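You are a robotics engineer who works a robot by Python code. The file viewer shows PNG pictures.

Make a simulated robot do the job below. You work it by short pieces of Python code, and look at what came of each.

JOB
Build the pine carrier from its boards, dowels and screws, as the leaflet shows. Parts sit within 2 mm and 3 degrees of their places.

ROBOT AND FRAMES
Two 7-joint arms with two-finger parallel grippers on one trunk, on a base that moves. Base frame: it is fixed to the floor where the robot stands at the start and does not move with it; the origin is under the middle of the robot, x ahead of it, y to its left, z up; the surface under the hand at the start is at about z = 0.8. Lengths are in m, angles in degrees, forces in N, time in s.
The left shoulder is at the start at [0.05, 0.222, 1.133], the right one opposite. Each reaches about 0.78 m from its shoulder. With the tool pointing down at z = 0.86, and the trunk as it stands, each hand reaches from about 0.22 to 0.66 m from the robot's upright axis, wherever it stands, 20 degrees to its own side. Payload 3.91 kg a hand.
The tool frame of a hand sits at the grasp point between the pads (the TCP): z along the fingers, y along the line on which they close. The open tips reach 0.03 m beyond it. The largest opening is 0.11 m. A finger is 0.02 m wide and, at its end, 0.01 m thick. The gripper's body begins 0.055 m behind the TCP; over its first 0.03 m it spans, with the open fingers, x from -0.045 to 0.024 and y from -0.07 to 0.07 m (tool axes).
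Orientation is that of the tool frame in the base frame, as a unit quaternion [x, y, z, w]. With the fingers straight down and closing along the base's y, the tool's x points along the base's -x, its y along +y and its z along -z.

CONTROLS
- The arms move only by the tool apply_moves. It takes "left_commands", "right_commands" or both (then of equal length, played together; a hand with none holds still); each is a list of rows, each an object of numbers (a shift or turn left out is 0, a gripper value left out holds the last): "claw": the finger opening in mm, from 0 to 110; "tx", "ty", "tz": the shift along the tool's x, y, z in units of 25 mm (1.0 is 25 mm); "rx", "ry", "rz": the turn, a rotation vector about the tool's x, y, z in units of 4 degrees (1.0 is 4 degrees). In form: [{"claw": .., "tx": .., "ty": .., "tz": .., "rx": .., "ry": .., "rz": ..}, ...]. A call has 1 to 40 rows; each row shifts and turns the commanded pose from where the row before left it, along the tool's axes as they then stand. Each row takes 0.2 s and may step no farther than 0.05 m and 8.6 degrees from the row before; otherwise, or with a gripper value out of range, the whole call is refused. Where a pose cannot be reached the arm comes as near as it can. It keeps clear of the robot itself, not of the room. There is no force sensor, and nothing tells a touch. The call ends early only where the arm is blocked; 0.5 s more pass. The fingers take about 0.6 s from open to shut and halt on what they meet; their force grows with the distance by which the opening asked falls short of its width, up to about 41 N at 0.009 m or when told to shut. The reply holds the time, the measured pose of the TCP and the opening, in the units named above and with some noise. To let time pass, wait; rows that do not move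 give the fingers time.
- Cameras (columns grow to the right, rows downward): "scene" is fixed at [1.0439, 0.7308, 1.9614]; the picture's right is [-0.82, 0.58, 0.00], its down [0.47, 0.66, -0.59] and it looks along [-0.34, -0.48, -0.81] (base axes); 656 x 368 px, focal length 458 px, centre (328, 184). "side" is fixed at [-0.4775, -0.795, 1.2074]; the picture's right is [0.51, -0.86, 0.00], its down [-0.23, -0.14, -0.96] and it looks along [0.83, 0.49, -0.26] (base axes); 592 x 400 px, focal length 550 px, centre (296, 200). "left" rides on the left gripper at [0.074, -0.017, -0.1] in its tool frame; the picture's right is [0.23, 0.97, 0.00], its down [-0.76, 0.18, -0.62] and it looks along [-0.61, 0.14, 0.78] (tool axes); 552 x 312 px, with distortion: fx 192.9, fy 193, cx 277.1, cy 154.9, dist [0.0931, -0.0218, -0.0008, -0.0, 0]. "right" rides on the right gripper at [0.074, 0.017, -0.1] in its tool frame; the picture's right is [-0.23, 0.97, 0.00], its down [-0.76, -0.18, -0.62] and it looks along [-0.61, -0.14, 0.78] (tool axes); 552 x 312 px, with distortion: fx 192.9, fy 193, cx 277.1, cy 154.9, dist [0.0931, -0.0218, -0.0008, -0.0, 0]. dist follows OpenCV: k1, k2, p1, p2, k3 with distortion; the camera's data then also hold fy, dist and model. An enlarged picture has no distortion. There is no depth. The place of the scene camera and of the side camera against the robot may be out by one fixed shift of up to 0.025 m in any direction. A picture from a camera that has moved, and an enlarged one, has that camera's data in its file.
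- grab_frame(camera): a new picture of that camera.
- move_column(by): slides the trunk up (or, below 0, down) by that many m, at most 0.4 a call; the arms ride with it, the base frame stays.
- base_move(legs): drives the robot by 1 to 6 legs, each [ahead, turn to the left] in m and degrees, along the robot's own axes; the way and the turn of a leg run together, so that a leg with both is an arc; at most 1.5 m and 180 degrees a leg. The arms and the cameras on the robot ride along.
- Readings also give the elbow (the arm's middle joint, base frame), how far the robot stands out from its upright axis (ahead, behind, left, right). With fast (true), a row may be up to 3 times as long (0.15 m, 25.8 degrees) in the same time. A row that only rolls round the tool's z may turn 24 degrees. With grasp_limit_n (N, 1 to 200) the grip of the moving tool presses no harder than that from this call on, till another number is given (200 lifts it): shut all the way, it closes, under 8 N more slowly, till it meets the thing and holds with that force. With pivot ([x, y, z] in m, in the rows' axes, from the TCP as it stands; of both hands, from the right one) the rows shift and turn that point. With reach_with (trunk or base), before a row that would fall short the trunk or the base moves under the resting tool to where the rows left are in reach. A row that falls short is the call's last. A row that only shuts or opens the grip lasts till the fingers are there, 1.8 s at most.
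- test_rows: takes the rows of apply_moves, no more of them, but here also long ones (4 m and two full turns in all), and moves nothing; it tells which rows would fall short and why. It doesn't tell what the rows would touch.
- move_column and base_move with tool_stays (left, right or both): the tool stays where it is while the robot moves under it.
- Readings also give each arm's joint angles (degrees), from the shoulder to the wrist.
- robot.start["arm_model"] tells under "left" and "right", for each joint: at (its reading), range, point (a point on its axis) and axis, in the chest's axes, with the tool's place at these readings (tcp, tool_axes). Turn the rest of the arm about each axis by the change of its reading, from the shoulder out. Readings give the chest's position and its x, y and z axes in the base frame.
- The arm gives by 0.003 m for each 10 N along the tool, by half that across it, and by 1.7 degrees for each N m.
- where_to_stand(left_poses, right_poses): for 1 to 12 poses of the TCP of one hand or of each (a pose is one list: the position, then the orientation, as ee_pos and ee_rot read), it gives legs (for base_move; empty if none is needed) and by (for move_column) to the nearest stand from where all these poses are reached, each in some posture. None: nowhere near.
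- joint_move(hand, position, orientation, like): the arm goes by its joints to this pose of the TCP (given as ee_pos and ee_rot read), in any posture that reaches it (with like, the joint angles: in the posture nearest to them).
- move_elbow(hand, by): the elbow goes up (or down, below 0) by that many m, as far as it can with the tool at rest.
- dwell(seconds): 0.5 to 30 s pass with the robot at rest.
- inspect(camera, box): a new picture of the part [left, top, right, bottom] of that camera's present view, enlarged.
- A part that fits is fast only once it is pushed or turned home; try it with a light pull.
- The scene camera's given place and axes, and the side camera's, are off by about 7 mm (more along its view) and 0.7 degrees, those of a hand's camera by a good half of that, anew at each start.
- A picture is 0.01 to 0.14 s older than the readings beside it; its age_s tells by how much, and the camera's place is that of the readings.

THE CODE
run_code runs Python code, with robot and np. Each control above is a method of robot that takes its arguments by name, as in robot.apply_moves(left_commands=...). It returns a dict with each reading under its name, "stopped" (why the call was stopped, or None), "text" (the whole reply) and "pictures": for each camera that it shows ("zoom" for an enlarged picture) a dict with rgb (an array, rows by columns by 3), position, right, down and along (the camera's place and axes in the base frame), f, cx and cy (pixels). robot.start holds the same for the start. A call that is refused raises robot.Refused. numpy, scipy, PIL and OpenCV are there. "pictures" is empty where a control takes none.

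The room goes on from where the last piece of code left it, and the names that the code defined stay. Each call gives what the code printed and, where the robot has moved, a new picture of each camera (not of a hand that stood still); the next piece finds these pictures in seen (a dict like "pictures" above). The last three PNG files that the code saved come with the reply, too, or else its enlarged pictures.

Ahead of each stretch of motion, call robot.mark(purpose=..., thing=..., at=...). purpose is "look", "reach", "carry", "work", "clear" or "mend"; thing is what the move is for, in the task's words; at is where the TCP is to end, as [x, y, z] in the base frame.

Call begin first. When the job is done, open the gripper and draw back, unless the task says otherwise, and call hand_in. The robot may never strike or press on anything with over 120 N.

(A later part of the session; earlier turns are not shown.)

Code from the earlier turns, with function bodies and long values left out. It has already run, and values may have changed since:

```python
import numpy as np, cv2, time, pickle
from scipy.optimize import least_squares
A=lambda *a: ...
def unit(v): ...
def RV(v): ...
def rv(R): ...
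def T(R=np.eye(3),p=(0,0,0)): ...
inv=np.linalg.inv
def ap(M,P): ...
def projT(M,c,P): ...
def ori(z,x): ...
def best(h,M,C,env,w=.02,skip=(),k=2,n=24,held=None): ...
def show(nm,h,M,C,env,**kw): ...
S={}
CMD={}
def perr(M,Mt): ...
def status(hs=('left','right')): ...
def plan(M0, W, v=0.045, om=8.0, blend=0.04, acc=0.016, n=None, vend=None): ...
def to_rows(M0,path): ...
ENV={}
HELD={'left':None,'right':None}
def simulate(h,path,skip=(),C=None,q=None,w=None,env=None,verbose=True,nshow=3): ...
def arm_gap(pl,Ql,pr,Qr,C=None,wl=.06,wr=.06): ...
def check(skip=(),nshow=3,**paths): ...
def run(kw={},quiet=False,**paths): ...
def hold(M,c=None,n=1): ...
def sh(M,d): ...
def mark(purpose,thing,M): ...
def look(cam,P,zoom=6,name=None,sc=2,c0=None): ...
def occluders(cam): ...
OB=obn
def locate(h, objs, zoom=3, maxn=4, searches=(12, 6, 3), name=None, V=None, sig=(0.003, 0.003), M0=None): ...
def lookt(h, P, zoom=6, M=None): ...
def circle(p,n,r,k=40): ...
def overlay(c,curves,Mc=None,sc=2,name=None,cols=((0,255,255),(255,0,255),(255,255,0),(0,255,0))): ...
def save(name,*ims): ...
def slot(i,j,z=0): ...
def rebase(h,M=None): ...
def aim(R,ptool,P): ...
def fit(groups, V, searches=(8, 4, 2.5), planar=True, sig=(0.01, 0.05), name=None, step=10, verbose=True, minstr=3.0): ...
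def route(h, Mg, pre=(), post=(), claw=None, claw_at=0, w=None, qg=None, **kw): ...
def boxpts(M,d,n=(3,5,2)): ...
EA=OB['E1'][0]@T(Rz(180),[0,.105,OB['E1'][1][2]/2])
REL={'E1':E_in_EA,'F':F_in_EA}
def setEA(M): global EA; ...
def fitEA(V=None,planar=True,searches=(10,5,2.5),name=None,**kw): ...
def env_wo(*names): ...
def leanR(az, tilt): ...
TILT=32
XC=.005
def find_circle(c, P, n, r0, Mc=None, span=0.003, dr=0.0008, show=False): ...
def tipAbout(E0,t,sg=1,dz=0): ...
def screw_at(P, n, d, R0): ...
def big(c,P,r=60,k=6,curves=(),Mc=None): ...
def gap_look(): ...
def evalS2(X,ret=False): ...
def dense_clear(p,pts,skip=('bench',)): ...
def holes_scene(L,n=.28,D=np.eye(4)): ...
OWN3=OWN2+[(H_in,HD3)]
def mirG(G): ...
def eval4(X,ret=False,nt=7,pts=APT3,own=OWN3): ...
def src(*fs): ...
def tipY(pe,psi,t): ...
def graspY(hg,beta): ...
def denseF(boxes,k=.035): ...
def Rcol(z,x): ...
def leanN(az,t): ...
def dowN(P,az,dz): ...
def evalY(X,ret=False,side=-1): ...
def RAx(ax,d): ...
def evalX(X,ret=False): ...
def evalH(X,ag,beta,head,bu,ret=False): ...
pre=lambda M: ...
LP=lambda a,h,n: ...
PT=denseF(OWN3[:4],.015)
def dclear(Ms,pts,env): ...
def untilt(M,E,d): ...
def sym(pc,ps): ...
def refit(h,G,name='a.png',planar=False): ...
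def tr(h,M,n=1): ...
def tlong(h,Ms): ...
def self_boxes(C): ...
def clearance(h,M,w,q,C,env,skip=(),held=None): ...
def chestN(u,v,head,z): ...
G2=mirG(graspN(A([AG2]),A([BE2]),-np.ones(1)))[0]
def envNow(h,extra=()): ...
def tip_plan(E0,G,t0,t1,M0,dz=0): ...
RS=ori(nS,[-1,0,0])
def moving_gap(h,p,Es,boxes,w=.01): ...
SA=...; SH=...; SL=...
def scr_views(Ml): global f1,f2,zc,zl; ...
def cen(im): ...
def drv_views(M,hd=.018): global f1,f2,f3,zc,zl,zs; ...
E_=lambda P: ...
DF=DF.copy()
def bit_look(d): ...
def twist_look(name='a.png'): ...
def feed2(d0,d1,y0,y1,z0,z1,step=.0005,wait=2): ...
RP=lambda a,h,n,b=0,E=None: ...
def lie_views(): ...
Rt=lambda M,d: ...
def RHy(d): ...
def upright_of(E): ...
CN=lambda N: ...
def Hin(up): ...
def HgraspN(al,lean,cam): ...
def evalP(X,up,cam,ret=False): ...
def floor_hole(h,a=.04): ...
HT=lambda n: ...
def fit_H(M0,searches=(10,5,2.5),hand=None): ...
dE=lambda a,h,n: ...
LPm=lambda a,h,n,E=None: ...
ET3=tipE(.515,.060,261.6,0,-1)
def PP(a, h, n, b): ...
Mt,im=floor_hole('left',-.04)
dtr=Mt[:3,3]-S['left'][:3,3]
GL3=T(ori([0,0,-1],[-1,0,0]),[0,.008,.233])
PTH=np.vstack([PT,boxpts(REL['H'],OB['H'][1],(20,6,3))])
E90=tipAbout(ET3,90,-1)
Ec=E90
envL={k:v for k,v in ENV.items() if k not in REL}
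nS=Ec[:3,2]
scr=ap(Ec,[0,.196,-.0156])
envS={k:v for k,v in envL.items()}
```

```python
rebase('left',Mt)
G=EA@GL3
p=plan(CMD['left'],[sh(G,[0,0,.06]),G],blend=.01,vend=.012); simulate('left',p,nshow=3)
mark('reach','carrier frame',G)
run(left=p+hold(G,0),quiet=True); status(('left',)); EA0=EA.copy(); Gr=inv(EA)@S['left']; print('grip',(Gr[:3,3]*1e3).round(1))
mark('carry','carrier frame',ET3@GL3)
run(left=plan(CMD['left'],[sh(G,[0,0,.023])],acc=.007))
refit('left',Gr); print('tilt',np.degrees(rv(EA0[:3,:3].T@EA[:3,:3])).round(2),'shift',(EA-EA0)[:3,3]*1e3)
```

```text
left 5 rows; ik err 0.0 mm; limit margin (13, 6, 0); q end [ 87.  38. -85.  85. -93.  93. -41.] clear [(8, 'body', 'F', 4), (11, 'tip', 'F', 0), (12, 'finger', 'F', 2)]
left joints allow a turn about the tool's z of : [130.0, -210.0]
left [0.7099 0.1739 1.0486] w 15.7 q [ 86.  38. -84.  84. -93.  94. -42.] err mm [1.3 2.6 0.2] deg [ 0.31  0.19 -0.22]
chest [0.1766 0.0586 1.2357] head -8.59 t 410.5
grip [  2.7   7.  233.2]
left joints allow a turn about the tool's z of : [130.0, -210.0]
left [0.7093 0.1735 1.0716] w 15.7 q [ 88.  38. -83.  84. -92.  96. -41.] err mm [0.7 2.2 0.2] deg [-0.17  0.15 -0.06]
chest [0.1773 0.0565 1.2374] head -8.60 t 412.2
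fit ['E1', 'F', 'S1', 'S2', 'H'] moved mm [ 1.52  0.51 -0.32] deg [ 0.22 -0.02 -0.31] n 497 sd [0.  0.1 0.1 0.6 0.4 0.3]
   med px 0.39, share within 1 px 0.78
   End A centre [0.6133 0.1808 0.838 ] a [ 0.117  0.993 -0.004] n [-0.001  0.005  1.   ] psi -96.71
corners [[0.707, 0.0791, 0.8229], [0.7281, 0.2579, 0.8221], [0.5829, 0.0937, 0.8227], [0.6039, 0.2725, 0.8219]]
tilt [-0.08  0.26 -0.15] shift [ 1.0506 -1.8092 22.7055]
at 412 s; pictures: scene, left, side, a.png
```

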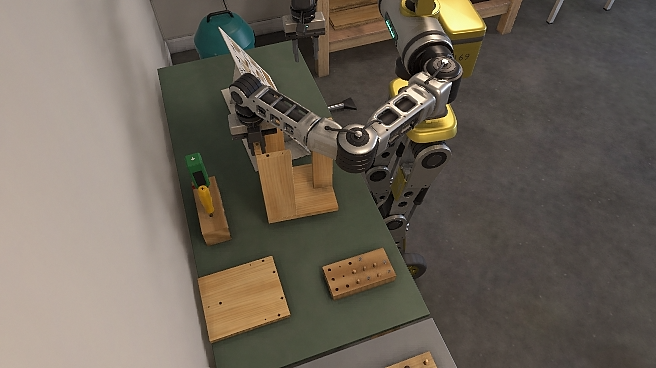

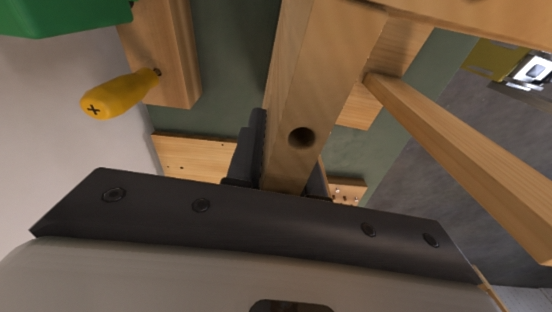

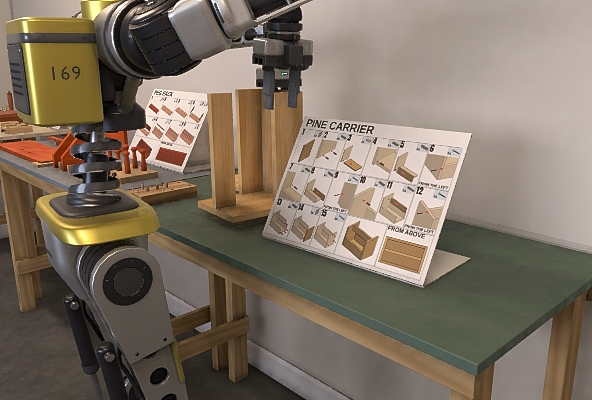

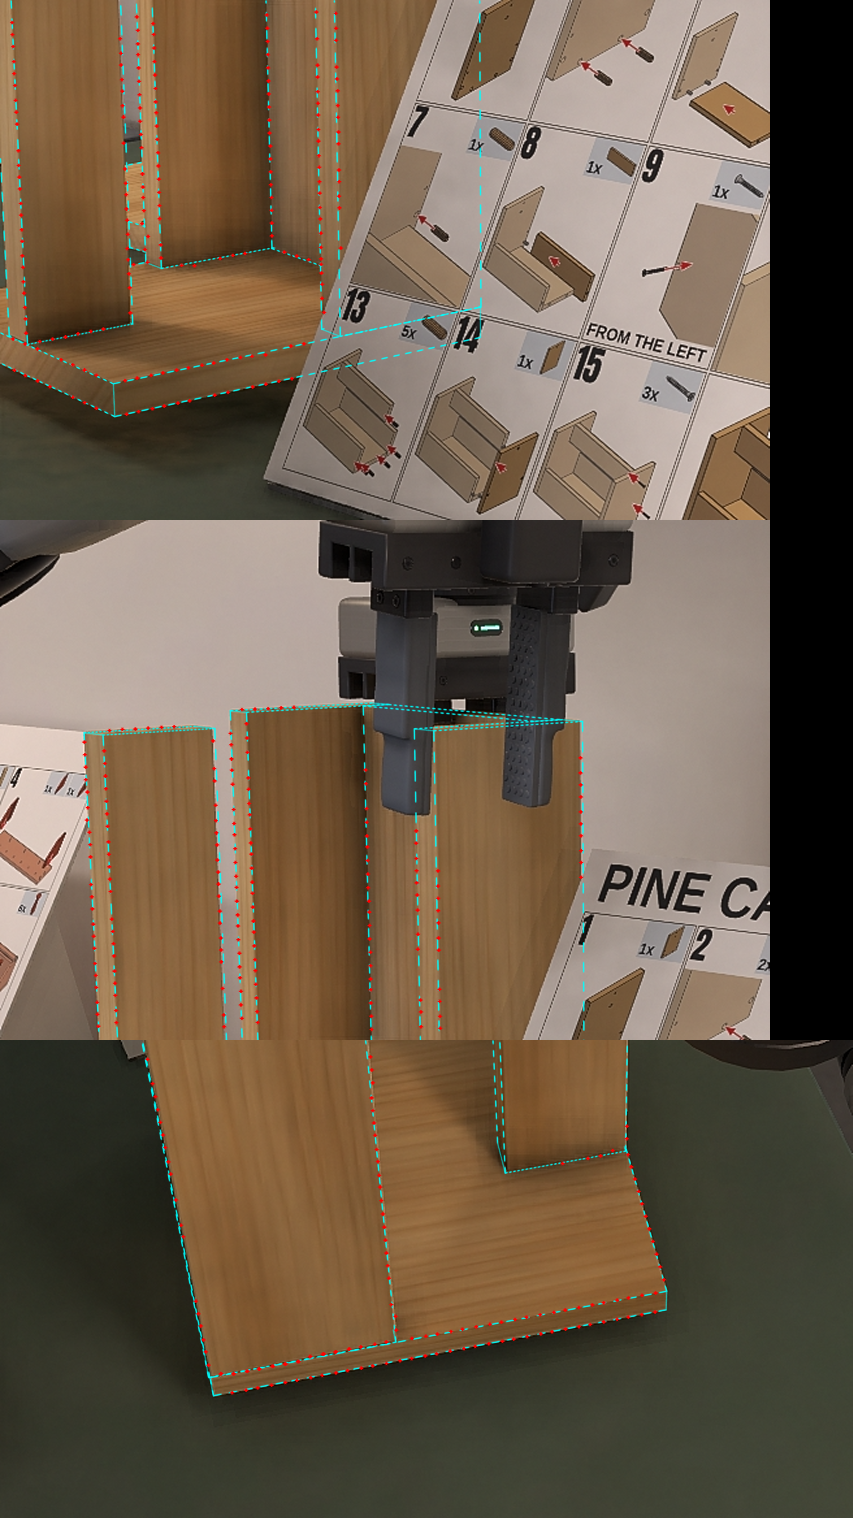

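```python
Gc=inv(EA)@CMD['left']
Eh=sh(ET3,[0,0,.02]); Em=T(Eh[:3,:3],(EA[:3,3]*.35+Eh[:3,3]*.65)+A(0,.018,0))
W=[Em@Gc,Eh@Gc,sh(ET3@Gc,[0,0,-.001])]
p=plan(CMD['left'],W,v=.028,acc=.008,blend=.012,vend=.004)
Es=[m@inv(Gc) for m,c in p]; dc=dclear(Es,PTH,envNow('left')); print(dc)
Q,L=simulate('left',p,env=env_wo(*REL),nshow=3); print(arm_gap(p,Q,[(S['right'],None)],[S['rightq']]))
t=robot.test_rows(left_commands=to_rows(CMD['left'],p))['text']; print(t)
assert dc[0][0]>=15 and 'every row' in t
run(left=p)
refit('left',inv(ET3)@S['left']); print(perr(EA,ET3))
```

```text
[(19, 'torso'), (29, 'sheet'), (31, 'plate'), (37, 'chest')]
left 12 rows; ik err 0.0 mm; limit margin (14, 4, 9); q end [ 85.  47. -84. 130. -92.  94.  -7.] clear [(108, 'cam', 'sheet', 2), (116, 'body', 'sheet', 4), (132, 'body', 'driver', 0)]
(0.062, 'cam', 'cam', 8)
every row is in reach
left joints allow a turn about the tool's z of : [160.0, -180.0]
left [0.52   0.154  1.0483] w 15.7 q [ 84.  47. -84. 130. -91.  94.  -8.] err mm [0.6 3.1 0.6] deg [-0.12  0.13 -0.27]
chest [0.1777 0.0581 1.2373] head -8.60 t 414.9
fit ['E1', 'F', 'S1', 'S2', 'H'] moved mm [0.04 1.88 0.33] deg [ 0.09 -0.1  -0.26] n 477 sd [0.1 0.1 0.  0.5 0.4 0.3]
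   med px 0.49, share within 1 px 0.62
   End A centre [0.4245 0.1666 0.8157] a [0.151 0.989 0.002] n [-0.002 -0.002  1.   ] psi -98.66
corners [[0.5148, 0.0618, 0.8001], [0.5419, 0.2397, 0.8004], [0.3912, 0.0806, 0.7999], [0.4183, 0.2586, 0.8002]]
(array([0.1702, 1.7153, 0.4367]), array([ 0.0892, -0.0962, -0.2609]))
at 415 s; pictures: scene, left, side, a.png
```

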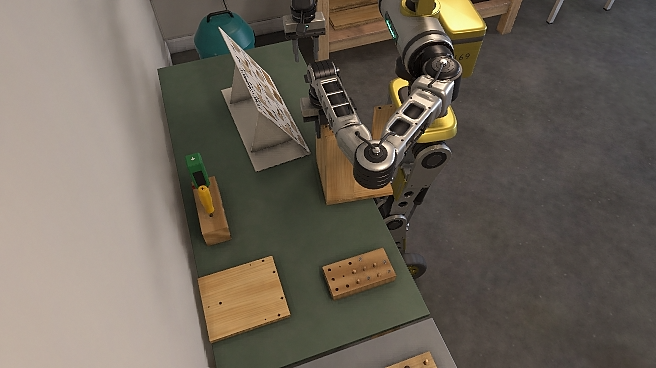

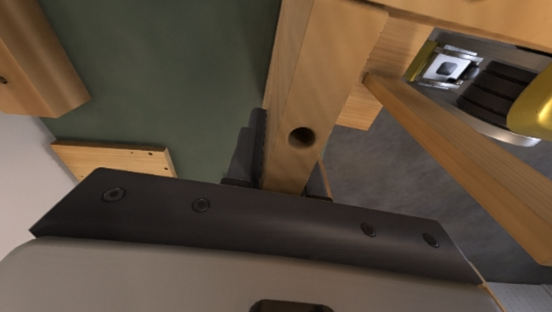

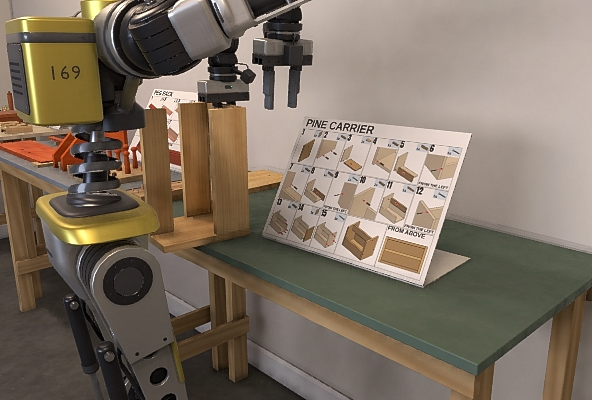

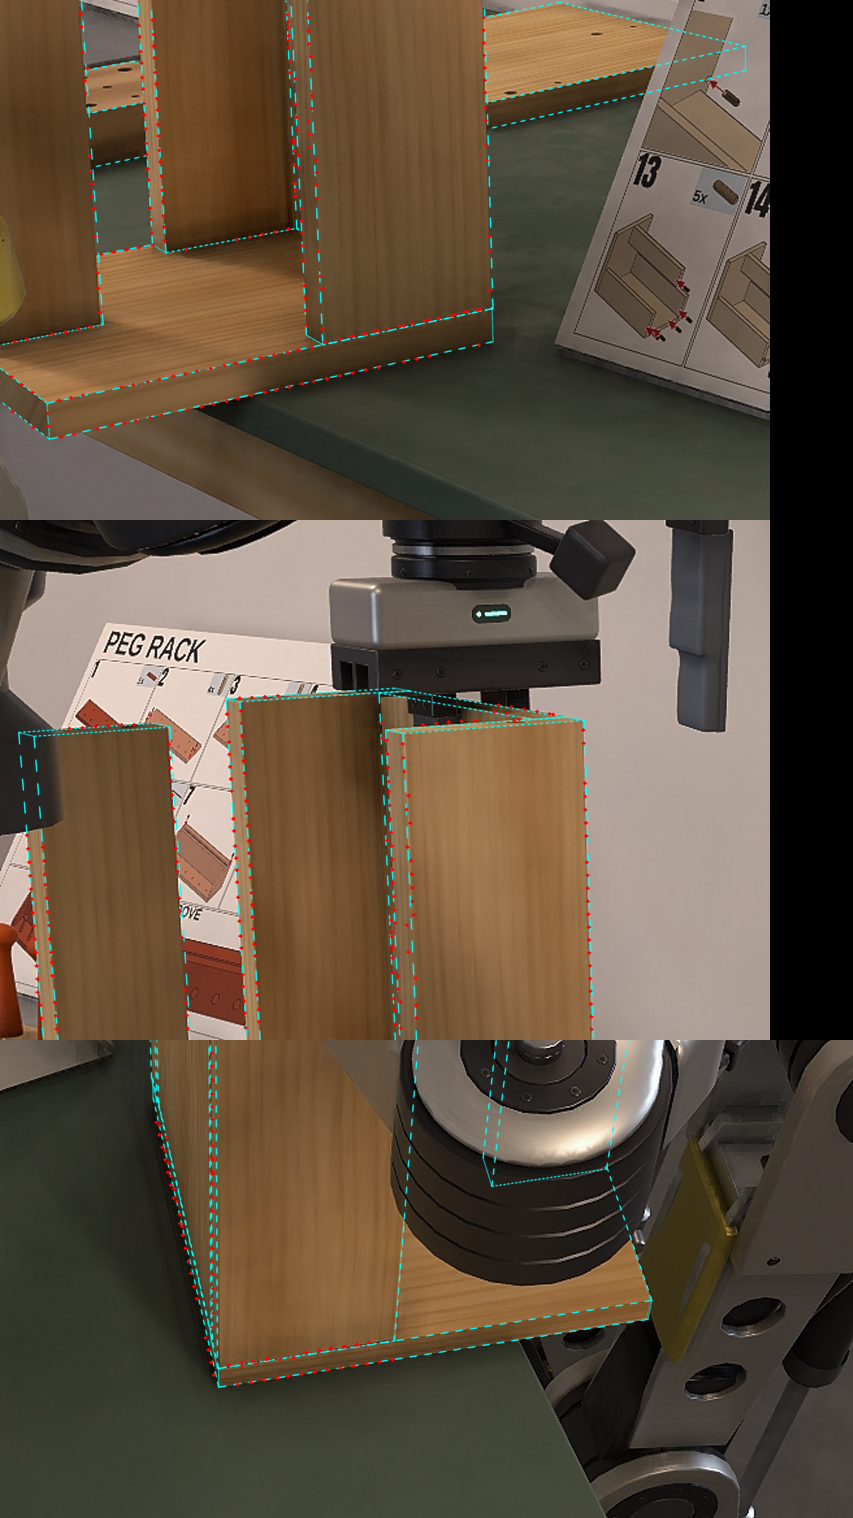

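```python
fitEA_pose=EA.copy(); c=ap(EA,[-.09,0,-.0156]); ET4,_=upright_of(EA); setEA(ET4); print(_)
ENV.update({k:OB[k] for k in REL})
def screw_grasp(P,az,tilt,xc=.007,clear=.0013):
    R=leanR(az,tilt); return aim(R,[xc,0,.03],P+[0,0,clear+(.01-xc)*np.sin(np.radians(tilt))])
SS=slot(3,2,0) if False else None
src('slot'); print(slot(3,2))
SS=slot(3,2); GS=screw_grasp(SS,180,27); HS=sh(GS,[0,0,.028])
show('screw','left',GS,S['C'],env_wo('pins','block'),w=.018,k=3,n=40)
Up=sh(CMD['left'],[0,0,.095])
W=route('left',HS,pre=[Up],claw=18,claw_at=5,w=.04,qg=None)
pL=plan(CMD['left'],W,blend=.02,vend=.012); QL,L=simulate('left',pL,w=.04,nshow=4); print(np.degrees(QL).round()[::3]); print(np.array([m[:3,3] for m,c in pL]).round(3)[::3])
```

```text
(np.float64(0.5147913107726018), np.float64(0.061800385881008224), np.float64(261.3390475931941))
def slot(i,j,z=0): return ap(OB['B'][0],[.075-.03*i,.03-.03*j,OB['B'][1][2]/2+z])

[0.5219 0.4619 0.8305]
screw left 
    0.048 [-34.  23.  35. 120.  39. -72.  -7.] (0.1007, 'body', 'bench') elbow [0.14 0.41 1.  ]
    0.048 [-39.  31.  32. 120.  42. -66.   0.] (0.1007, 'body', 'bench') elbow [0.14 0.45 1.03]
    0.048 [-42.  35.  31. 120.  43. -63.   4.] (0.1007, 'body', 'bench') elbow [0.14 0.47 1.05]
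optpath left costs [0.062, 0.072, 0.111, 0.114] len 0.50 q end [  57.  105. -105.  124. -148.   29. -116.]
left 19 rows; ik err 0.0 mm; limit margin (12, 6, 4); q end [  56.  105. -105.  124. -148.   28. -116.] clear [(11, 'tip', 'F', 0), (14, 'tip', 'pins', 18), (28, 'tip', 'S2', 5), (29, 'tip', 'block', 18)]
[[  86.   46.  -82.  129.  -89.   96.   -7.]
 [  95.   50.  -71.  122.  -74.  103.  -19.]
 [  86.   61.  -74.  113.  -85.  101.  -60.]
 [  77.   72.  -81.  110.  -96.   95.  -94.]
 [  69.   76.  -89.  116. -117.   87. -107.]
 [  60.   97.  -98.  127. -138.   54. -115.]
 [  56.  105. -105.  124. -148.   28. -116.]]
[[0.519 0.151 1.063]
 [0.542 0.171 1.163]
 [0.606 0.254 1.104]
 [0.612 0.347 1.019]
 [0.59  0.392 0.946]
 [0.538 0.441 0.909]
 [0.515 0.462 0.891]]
at 415 s; pictures: none, as the robot has not moved
```

```python
E90=tipAbout(ET4,90,-1); Ec=E90; nS=Ec[:3,2]; scr=ap(Ec,[0,.196,-.0156])
R0=RV(Ec[:3,0]*np.radians(27))@ori(nS,-Ec[:3,1])
if R0[:3,2]@Ec[:3,1]<0: R0=RV(-Ec[:3,0]*np.radians(27))@ori(nS,-Ec[:3,1])
RS2=R0; MI=aim(RS2,[.004,0,.0243],scr-nS*.065); print(RS2.round(2))
for az in (0,-30,30,180):
    GS=screw_grasp(SS,az,27); HS=sh(GS,[0,0,.028])
    W=[Up,T((Up[:3,:3]@RV(rv(Up[:3,:3].T@HS[:3,:3])*.3)),[.535,.30,1.14]),sh(HS,[0,0,.04]),HS]
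    p=plan(CMD['left'],W,blend=.03,vend=.012); print('az',az); Q,L=simulate('left',p,w=.03,nshow=4)
    p2=plan(HS,[GS])+plan(GS,[sh(GS,[0,0,.05]),sh(MI,[0.02,.08,.05]),MI]); Q2,L2=simulate('left',p2,w=.01,q=Q[-1],nshow=4,env=env_wo(*REL))
    print(robot.test_rows(left_commands=to_rows(CMD['left'],p+p2)[:40])['text'][:200],len(p+p2))
```

```text
[[ 0.81  0.   -0.58]
 [-0.58  0.   -0.81]
 [ 0.    1.    0.  ]]
az 0
left 18 rows; ik err 0.0 mm; limit margin (3, 6, 6); q end [ 68.  78. -98.  91. -85.  86.  20.] clear [(6, 'tip', 'F', 0), (14, 'tip', 'pins', 17), (14, 'tip', 'S2', 4), (29, 'tip', 'block', 17)]
left 18 rows; ik err 0.0 mm; limit margin (28, 6, 3); q end [  41.   62. -108.  101.  -18.   64.  -56.] clear [(-8, 'tip', 'pins', 1), (1, 'tip', 'block', 1), (18, 'tip', 'torso', 17), (20, 'body', 'bench', 17)]
every row is in reach 36
az -30
left 15 rows; ik err 0.0 mm; limit margin (3, 6, 5); q end [ 68.  76. -98.  99. -99.  89.   4.] clear [(6, 'tip', 'F', 0), (14, 'tip', 'pins', 14), (14, 'tip', 'S2', 4), (29, 'tip', 'block', 14)]
left 18 rows; ik err 0.0 mm; limit margin (25, 6, 3); q end [  40.   62. -106.  101.  -19.   64.  -55.] clear [(-8, 'tip', 'pins', 1), (1, 'tip', 'block', 1), (18, 'tip', 'torso', 17), (20, 'body', 'bench', 17)]
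every row is in reach 33
az 30
left 21 rows; ik err 0.0 mm; limit margin (4, 6, 7); q end [ 68.  82. -99.  87. -73.  79.  37.] clear [(6, 'tip', 'F', 0), (14, 'tip', 'pins', 20), (15, 'tip', 'S2', 4), (29, 'tip', 'block', 20)]
left 19 rows; ik err 0.0 mm; limit margin (34, 6, 3); q end [  44.   61. -111.  101.  -16.   64.  -57.] clear [(-8, 'tip', 'pins', 1), (1, 'tip', 'block', 1), (18, 'tip', 'torso', 18), (20, 'body', 'bench', 18)]
every row is in reach 40
az 180
left 16 rows; ik err 0.0 mm; limit margin (2, 4, 9); q end [  67.  106. -114.  124. -145.   30. -121.] clear [(6, 'tip', 'F', 0), (14, 'tip', 'pins', 15), (14, 'tip', 'S2', 4), (29, 'tip', 'block', 15)]
left 29 rows; ik err 0.0 mm; limit margin (10, 5, 1); q end [  43.   61. -110.  101.  -17.   64.  -56.] clear [(-8, 'tip', 'pins', 1), (1, 'tip', 'block', 1), (18, 'tip', 'torso', 28), (20, 'body', 'bench', 28)]
every row is in reach 45
at 415 s; pictures: scene, side
```

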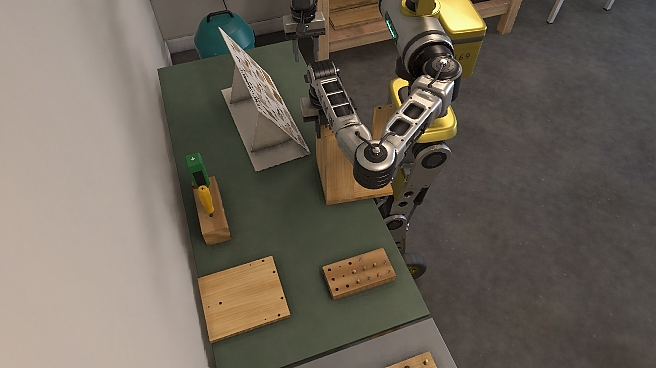

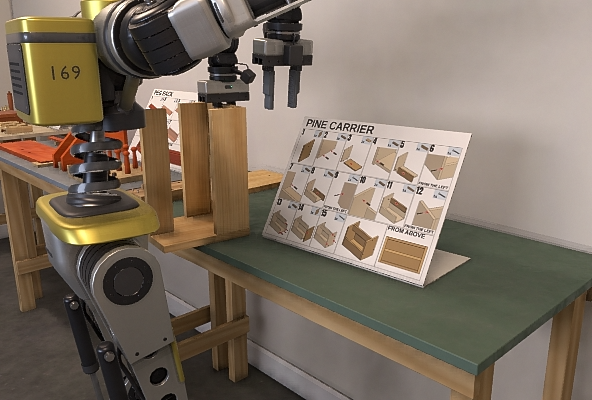

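```python
GS=screw_grasp(SS,0,27); HS=sh(GS,[0,0,.028]); Up=sh(CMD['left'],[0,0,.10])
W=[Up,(T((Up[:3,:3]@RV(rv(Up[:3,:3].T@HS[:3,:3])*.3)),[.54,.30,1.14]),18),sh(HS,[0,0,.04]),HS]
pL=hold(CMD['left'],40,1)+plan(CMD['left'],W,blend=.025,vend=.012)
HR=sh(ET4@G2,[0,0,.092]); pr=plan(CMD['right'],[sh(HR,[0,-.03,.005]),HR],blend=.02,vend=.012); pR=hold(CMD['right'],None,len(pL)-len(pr))+pr
check(left=pL,right=pR,nshow=4)
```

```text
left 19 rows; ik err 0.0 mm; limit margin (3, 6, 7); q end [ 68.  78. -98.  91. -85.  86.  20.] clear [(7, 'body', 'F', 0), (11, 'tip', 'F', 1), (14, 'tip', 'pins', 18), (17, 'tip', 'S2', 5)]
right 19 rows; ik err 0.0 mm; limit margin (12, 2, 18); q end [116. -11. -97.  83. -63.  77.   1.] clear [(17, 'tip', 'S1', 14), (20, 'tip', 'F', 15), (49, 'tip', 'S2', 18), (111, 'finger', 'H', 18)]
arm gap (0.031, 'cam', 'cam', 3)
test_rows: every row is in reach
at 415 s; pictures: scene, side
```

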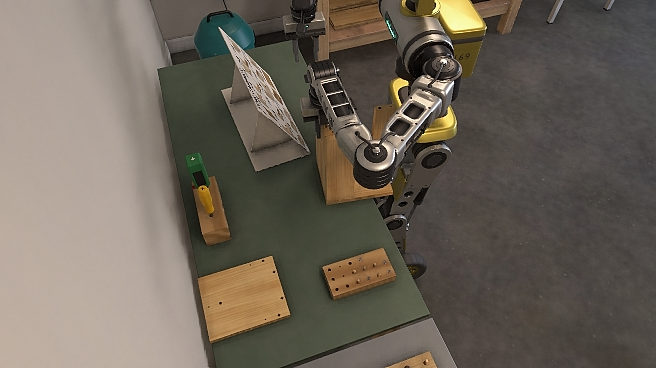

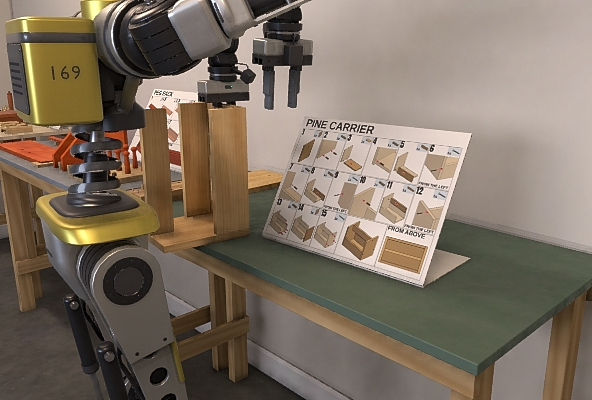

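```python
mark('reach','screw',GS)
run(left=pL,right=pR)
MtR,imR=floor_hole('right',.04); print('R true-cmd',perr(MtR,HR))
MtL=locate('left',['B','E2'],name='b.png'); print('L true-cmd',perr(MtL,HS))
z=lookt('left',SS+[0,0,.009],6,MtL); im=overlay(z,[circle(SS+[0,0,.009],[0,0,1],.004,16),circle(SS,[0,0,1],.002,8)]); save('a.png',im)
```

```text
left joints allow a turn about the tool's z of : [190.0, -150.0]
right joints allow a turn about the tool's z of : [170.0, -170.0]
left [0.5309 0.4659 0.8919] w 17.8 q [ 69.  78. -99.  90. -85.  86.  19.] err mm [1.5 4.  0.8] deg [ 0.01  0.23 -0.29]
right [0.5245 0.1661 1.1411] w 44.8 q [116. -11. -96.  82. -63.  77.  -0.] err mm [ 1.8 -0.7  0.4] deg [0.61 0.28 0.21]
chest [0.1763 0.0573 1.2354] head -8.60 t 420.2
true-read by floor hole (a,h,n) mm [-2.29 -1.3   0.  ] r 3.90 sc 0.77
R true-cmd (array([ 2.739 , -3.1878,  0.3944]), array([0.6075, 0.2786, 0.2124]))
locate left seen-read mm [ 2.03 -2.06 -0.19] deg [-0.01 -0.06  0.18] n 53 med 0.04 sd [0.47 0.23 0.14 2.9  2.03 1.05]
L true-cmd (array([3.5717, 1.9084, 0.6294]), array([-0.0061,  0.1709, -0.1033]))
at 420 s; pictures: scene, right, left, side, b.png, a.png
```

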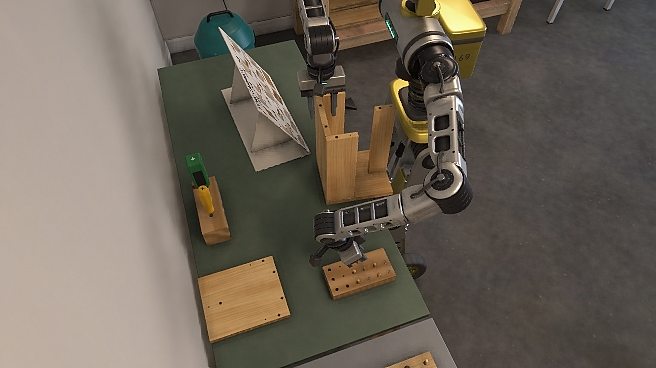

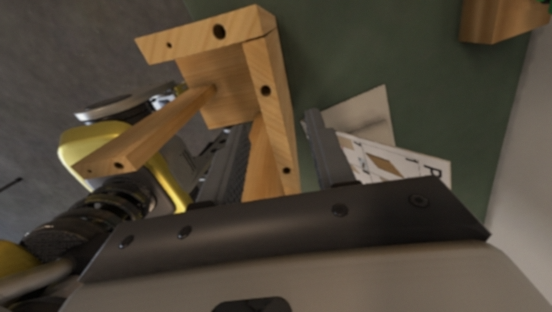

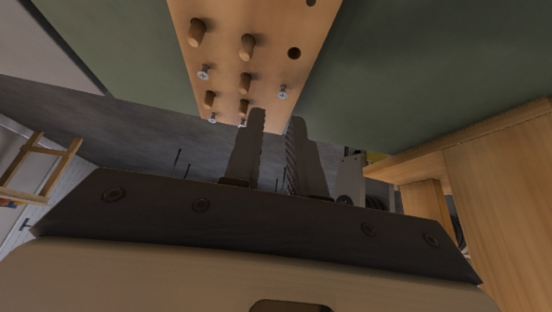

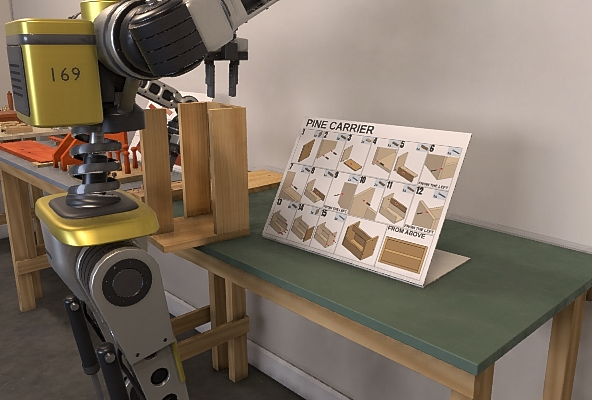

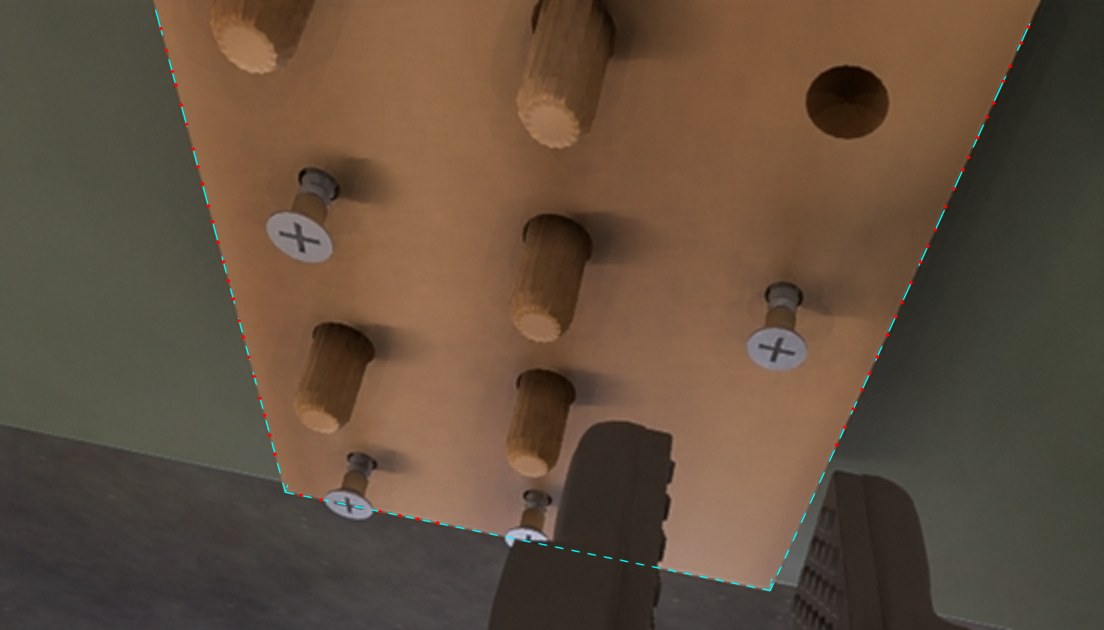

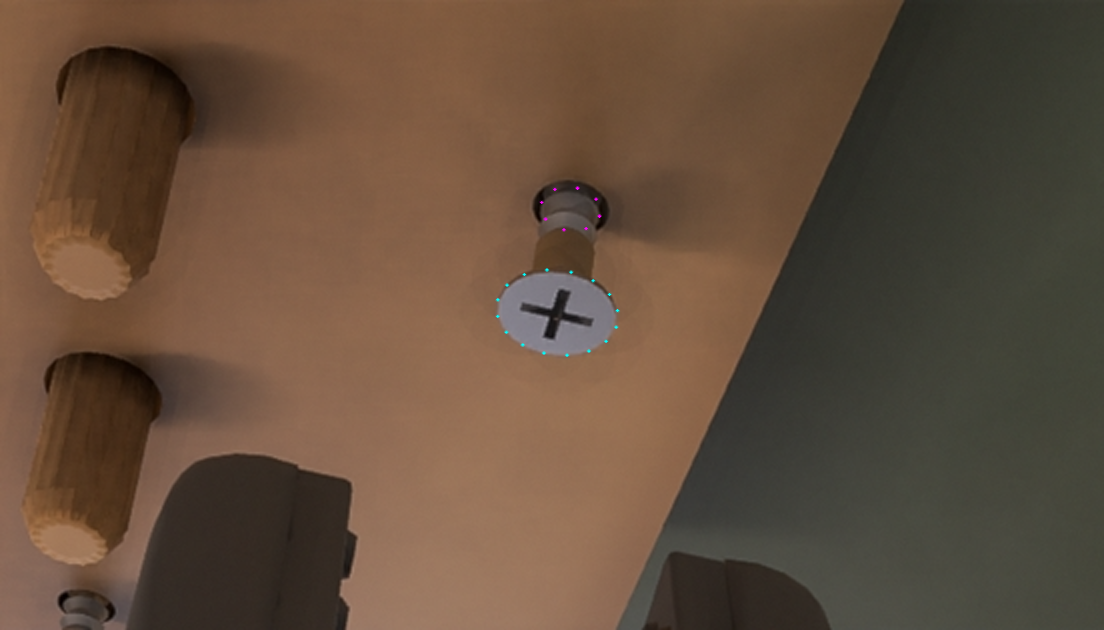

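```python
rebase('left',MtL); rebase('right',MtR)
GR=ET4@G2
pR=plan(CMD['right'],[sh(GR,[0,0,.06]),GR],blend=.01,vend=.012)+hold(GR,0)
pL=plan(CMD['left'],[GS],acc=.007)
run(left=pL,right=pR)
MtL=locate('left',['B','E2']); print('L true-cmd',perr(MtL,GS)); print('R grip',(inv(ET4)@S['right'])[:3,3]*1e3)
z=lookt('left',SS+[0,0,.009],6,MtL); im=overlay(z,[circle(SS+[0,0,.009],[0,0,1],.004,16),circle(SS,[0,0,1],.002,8)]); save('a.png',im); print('head in tool',ap(inv(MtL),SS+[0,0,.009])*1e3)
```

```text
left joints allow a turn about the tool's z of : [190.0, -150.0]
right joints allow a turn about the tool's z of : [140.0, -170.0]
left [0.5278 0.4618 0.8626] w 17.8 q [  66.   75. -100.   87.  -85.   82.   19.] err mm [-1.6 -0.1 -0.5] deg [ 0.01  0.23 -0.29]
right [0.521  0.1687 1.0496] w 15.9 q [ 108.  -14. -105.   85.  -70.   68.    4.] err mm [-1.7  1.9  0.9] deg [-0.02 -0.07 -0.06]
chest [0.1764 0.0573 1.2354] head -8.60 t 422.2
locate left seen-read mm [ 1.27 -1.73  0.7 ] deg [-0.   -0.08  0.15] n 45 med 0.04 sd [0.68 0.16 0.16 2.97 2.04 1.5 ]
L true-cmd (array([-0.2939, -1.8629,  0.2212]), array([ 0.0063,  0.1518, -0.1301]))
R grip [ 16.66     9.9282 234.2   ]
head in tool [ 4.5459 -1.8442 24.4066]
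at 422 s; pictures: scene, right, left, side, a.png
```

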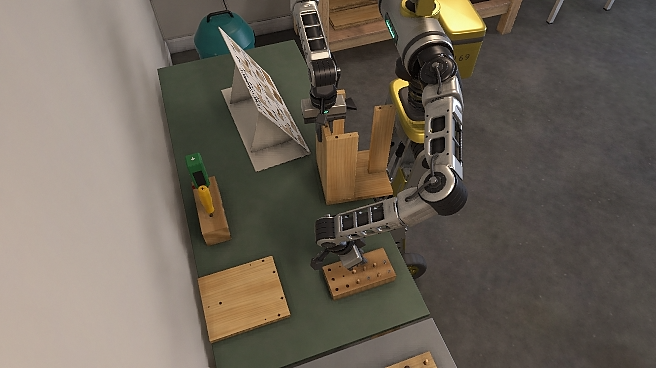

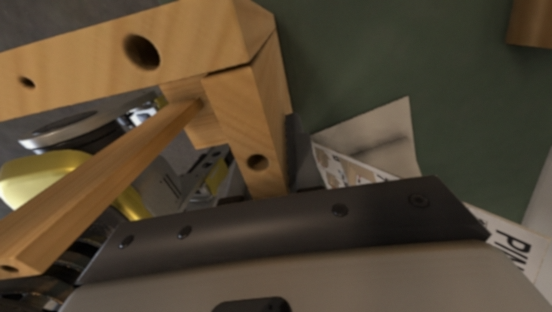

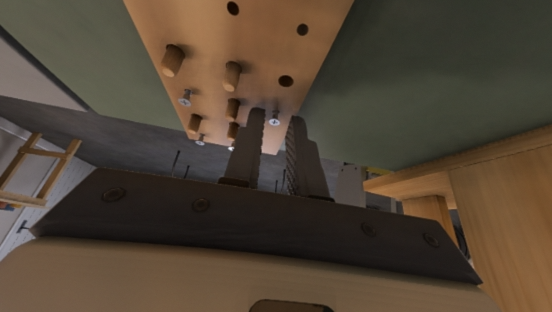

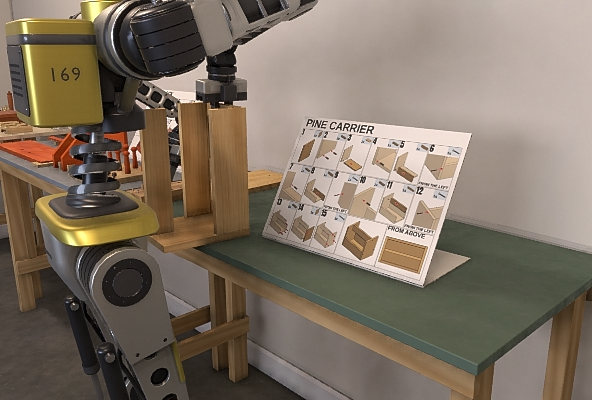

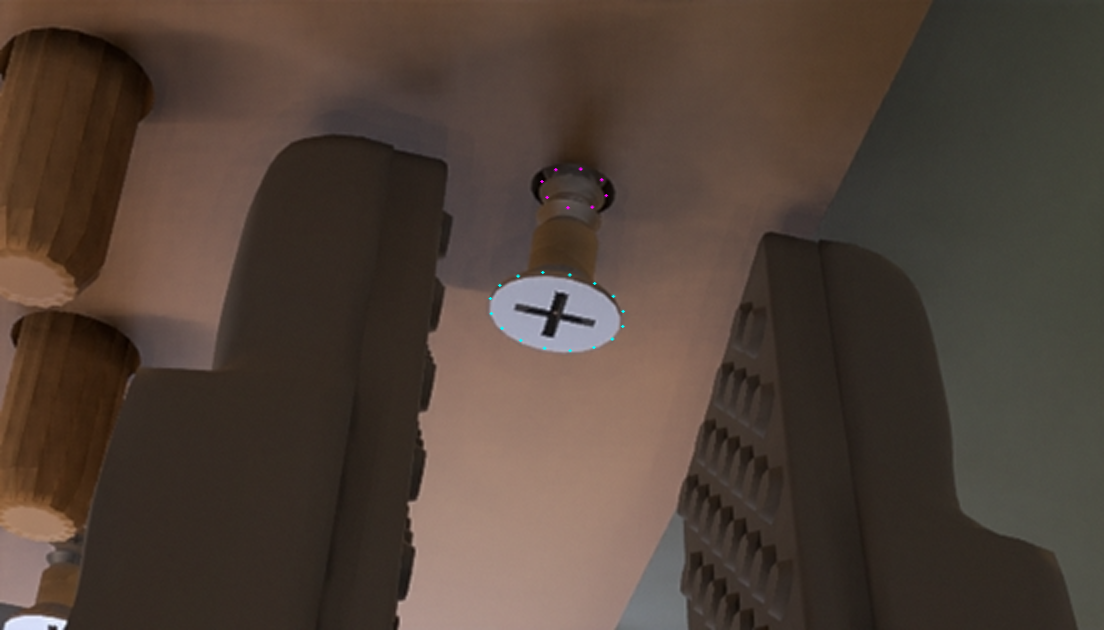

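```python
rebase('left',MtL); G2s=sh(MtL,[0,.0021,0])
run(left=hold(G2s)+hold(G2s,0))
Mt=locate('left',['B','E2']); SH=ap(inv(Mt),SS+[0,0,.009]); SA=Mt[:3,:3].T@A(0,0,-1); print('head in tool',SH*1e3,SA)
assert S['leftw']>.004
mark('carry','screw',MI)
run(left=plan(CMD['left'],[sh(G2s,[0,0,.05])],acc=.008))
Ml=locate('left',['B','E2'])
tp=ap(Ml,SH+SA*SL); zl=lookt('left',ap(Ml,SH+SA*SL*.5),4,Ml); cv=[ap(Ml,SH+np.outer([0,SL*.5,SL],SA))]
save('a.png',overlay(zl,cv))
```

```text
left joints allow a turn about the tool's z of : [190.0, -150.0]
left [0.5281 0.4664 0.8639] w 6.3 q [  66.   76. -100.   87.  -85.   82.   19.] err mm [-0.9  4.3  0.6] deg [ 0.08 -0.27 -0.04]
chest [0.1765 0.0572 1.2354] head -8.60 t 422.8
locate left seen-read mm [-0.01  0.8   0.5 ] deg [ 0.    0.05 -0.08] n 4 med 0.23 sd [3.   1.6  2.55 2.99 2.74 2.27]
head in tool [ 5.8039  5.4089 24.9539] [0.4529 0.0015 0.8916]
left joints allow a turn about the tool's z of : [190.0, -150.0]
left [0.5265 0.4645 0.9131] w 6.3 q [ 70.  80. -96.  93. -85.  89.  20.] err mm [-2.6  2.4 -0.2] deg [ 0.05 -0.28 -0.15]
chest [0.1765 0.0572 1.2354] head -8.60 t 424.3
locate left seen-read mm [ 2.29 -1.82 -0.23] deg [-0.01  0.    0.2 ] n 66 med 0.02 sd [0.41 0.27 0.14 2.77 1.97 0.83]
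at 424 s; pictures: scene, left, side, a.png
```

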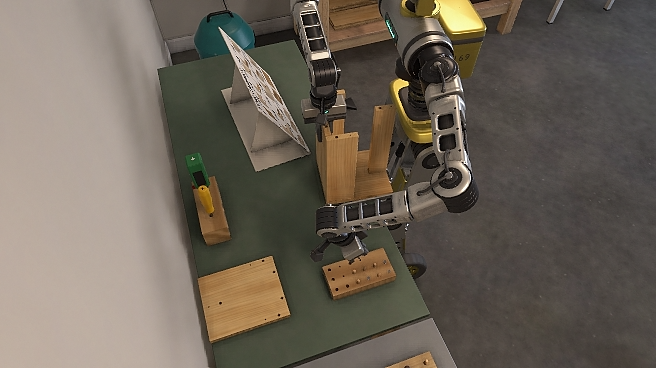

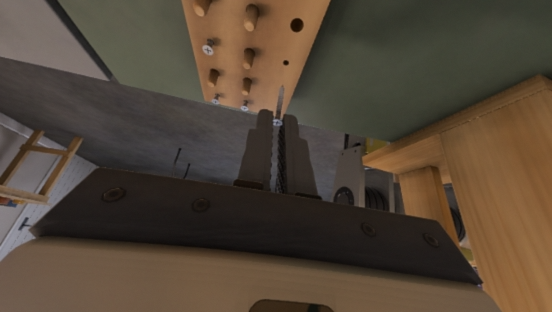

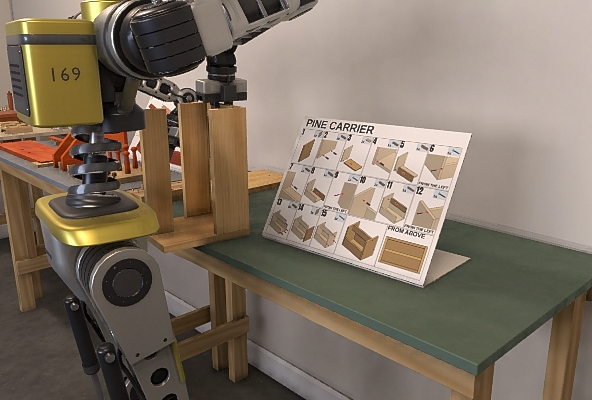

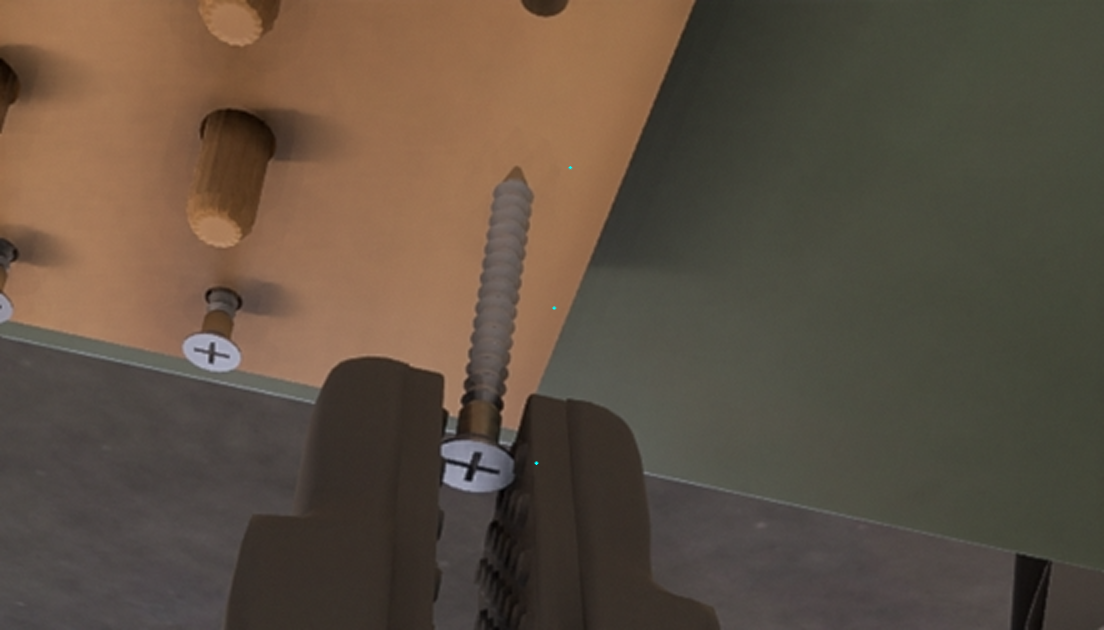

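```python
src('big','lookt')
zl['M']=zl.get('M'); print([k for k in zl])
SH=A(.0045,0,.0245); SA=unit([.454,0,.891])
tp=ap(Ml,SH+SA*SL*.5); zc=look('scene',tp,6); zs=look('side',tp,6); cv=[ap(Ml,SH+np.outer([0,SL*.5,SL],SA))]
i1,f1=big(zc,tp,50,8,cv); i2,f2=big(zs,tp,50,8,cv); save('a.png',np.hstack([i1,i2]))
B0=OB['B'][0].copy(); V=[look('scene',B0[:3,3],5)]; V[0]['occ']=occluders('scene'); fit([['B']],V,searches=(6,3)); print(perr(OB['B'][0],B0)); OB['B']=(B0,OB['B'][1])
```

```text
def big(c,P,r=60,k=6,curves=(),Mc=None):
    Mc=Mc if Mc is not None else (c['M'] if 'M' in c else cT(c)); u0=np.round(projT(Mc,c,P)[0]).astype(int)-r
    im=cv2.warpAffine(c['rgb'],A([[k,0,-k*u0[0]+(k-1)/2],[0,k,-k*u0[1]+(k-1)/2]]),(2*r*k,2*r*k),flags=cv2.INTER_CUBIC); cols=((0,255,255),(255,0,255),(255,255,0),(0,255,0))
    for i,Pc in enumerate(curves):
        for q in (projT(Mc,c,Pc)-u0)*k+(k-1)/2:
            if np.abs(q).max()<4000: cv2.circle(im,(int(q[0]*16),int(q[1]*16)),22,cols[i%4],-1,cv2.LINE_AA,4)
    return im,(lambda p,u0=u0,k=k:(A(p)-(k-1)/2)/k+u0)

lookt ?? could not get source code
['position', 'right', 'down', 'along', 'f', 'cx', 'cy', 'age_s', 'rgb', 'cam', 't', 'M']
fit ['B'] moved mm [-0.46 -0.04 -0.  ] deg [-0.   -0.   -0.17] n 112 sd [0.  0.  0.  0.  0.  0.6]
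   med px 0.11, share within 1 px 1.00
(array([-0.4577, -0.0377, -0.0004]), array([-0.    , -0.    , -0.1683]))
at 424 s; pictures: a.png
```

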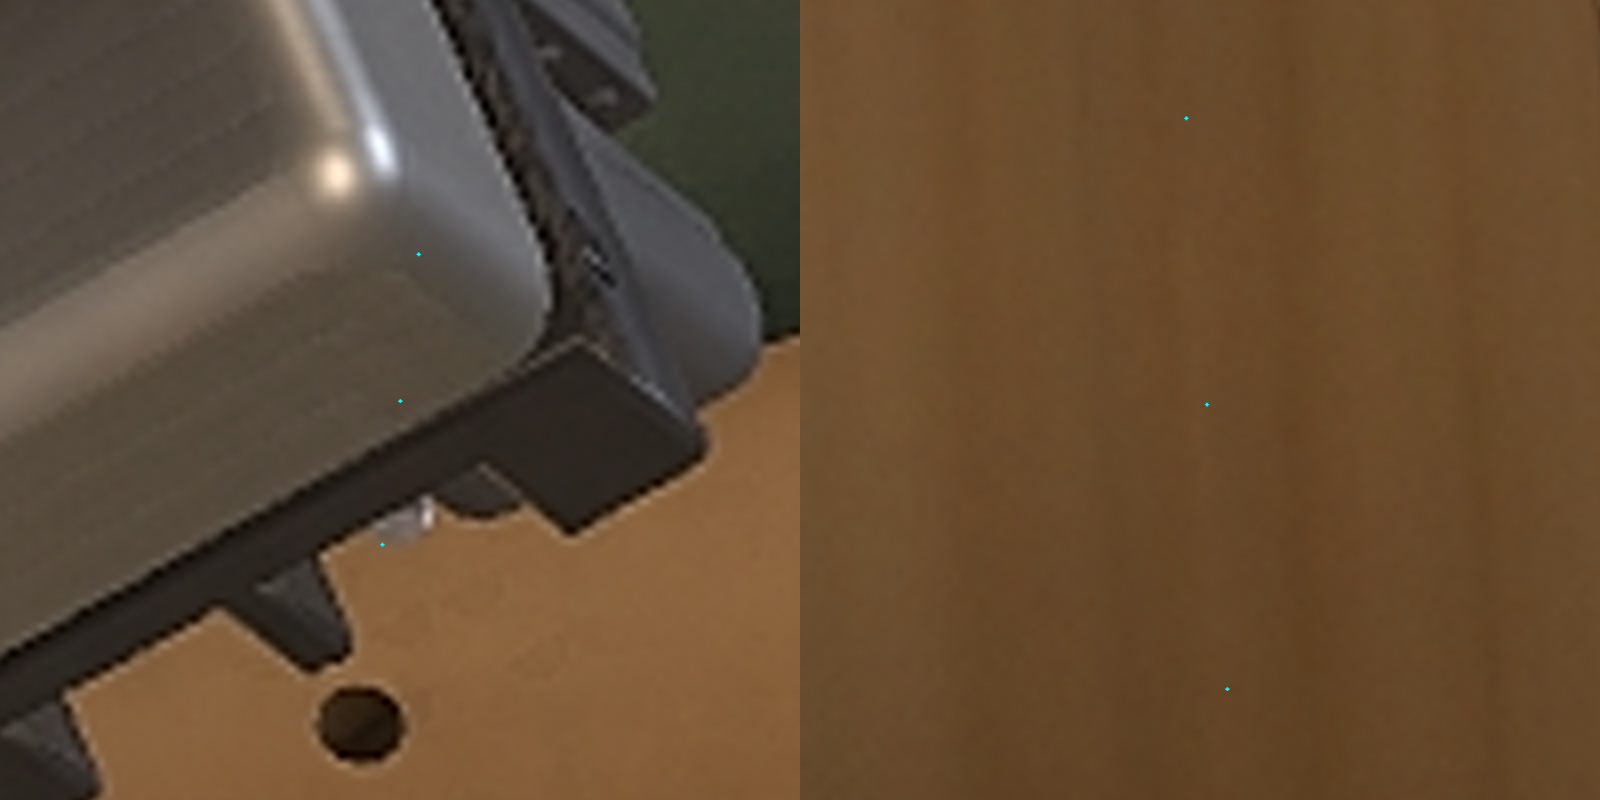

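```python
def screw_from_cam(zl,Ml,hpx,tpx,H0=A(.0045,0,.0244),A0=unit([.454,0,.891]),L=.0346):
    Mc=zl['M']
    def f(x):
        H=x[:3]; Tp=H+unit(x[3:6])*L; k=zl['f']/.15*.0001
        return np.r_[(projT(Mc,zl,ap(Ml,H))[0]-hpx)/k,(projT(Mc,zl,ap(Ml,Tp))[0]-tpx)/k,(H-H0)/A(.001,.0004,.0007),(x[3:6]-A0)/.1]
    s=least_squares(f,np.r_[H0,A0],x_scale=[.001]*3+[.03]*3); H=s.x[:3]; ax=unit(s.x[3:6]); print('head',(H*1e3).round(2),'axis',ax.round(3),'tilt',np.degrees(np.arctan2(ax[0],ax[2])).round(1),'tip',((H+ax*L)*1e3).round(2),s.fun.round(1)); return H,ax,L
SH,SA,SL=screw_from_cam(zl,Ml,A(475,466)/2-.25,A(517,166)/2-.25)
rebase('left',Ml); HELD['left']=SH+np.outer([0,.017,.035],SA)
GRc=inv(ET4)@CMD['right']; pT=tip_plan(ET4,GRc,0,90,CMD['right'])
Q,L=simulate('right',pT,env=env_wo(*REL),nshow=3); Es=[m@inv(GRc) for m,c in pT]; print(dclear(Es,PTH,envNow('right')),len(pT)); print(robot.test_rows(right_commands=to_rows(CMD['right'],pT))['text'])
```

```text
head [ 4.54  0.16 24.35] axis [0.467 0.005 0.884] tilt 27.8 tip [20.7   0.32 54.94] [-0.1 -0.  -0.   0.   0.   0.4 -0.1  0.1  0.  -0.1]
right 25 rows; ik err 0.0 mm; limit margin (11, 2, 0); q end [  34.   60.  -84.   81.   -0.   73. -140.] clear [(36, 'wrist', 'bench', 24), (43, 'body', 'sheet', 24), (59, 'body', 'plate', 24)]
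[(14, 'plate'), (14, 'sheet'), (20, 'torso'), (35, 'chest')] 25
every row is in reach
at 424 s; pictures: scene, side
```

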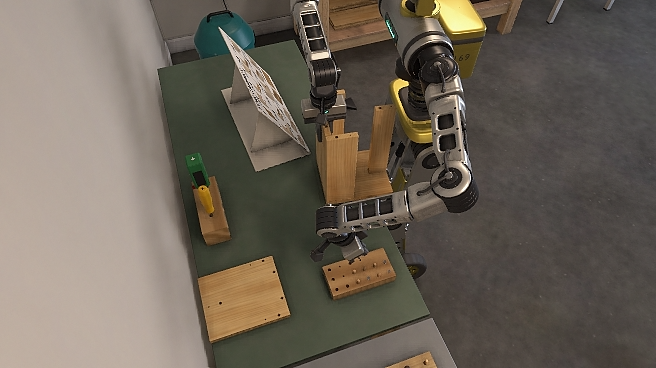

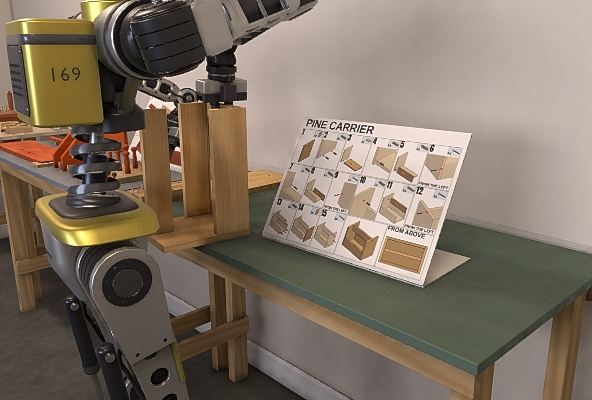

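```python
mark('work','carrier frame',pT[-1][0]); GRr=inv(ET4)@S['right']
run(right=pT)
setEA(S['right']@inv(GRr)); fitEA(lie_views(),planar=False,name='a.png',searches=(14,6,3)); print(perr(EA,E90)); ENV.update({k:OB[k] for k in REL})
print(dclear([EA],PTH,envNow('right')))
```

```text
right joints allow a turn about the tool's z of : [330.0, -40.0]
right [ 0.4684 -0.1807  0.9072] w 15.9 q [  33.   60.  -83.   82.    0.   72. -140.] err mm [-1.   2.3  2.4] deg [ 0.57 -0.09 -0.33]
chest [0.1764 0.0569 1.2356] head -8.60 t 429.6
fit ['E1', 'F', 'S1', 'S2', 'H'] moved mm [-2.24 -1.87 -0.71] deg [-1.06 -0.12 -0.03] n 790 sd [0.  0.  0.  0.2 0.2 0.3]
   med px 0.55, share within 1 px 0.76
   End A centre [0.4087 0.0636 0.8901] a [-0.003  0.008  1.   ] n [-0.155 -0.988  0.008] psi -69.35
(array([-0.0381,  0.9505,  0.7506]), array([-0.4746, -0.1802, -0.2783]))
[(14, 'plate'), (14, 'sheet'), (19, 'torso'), (53, 'waist')]
at 430 s; pictures: scene, right, side, a.png
```

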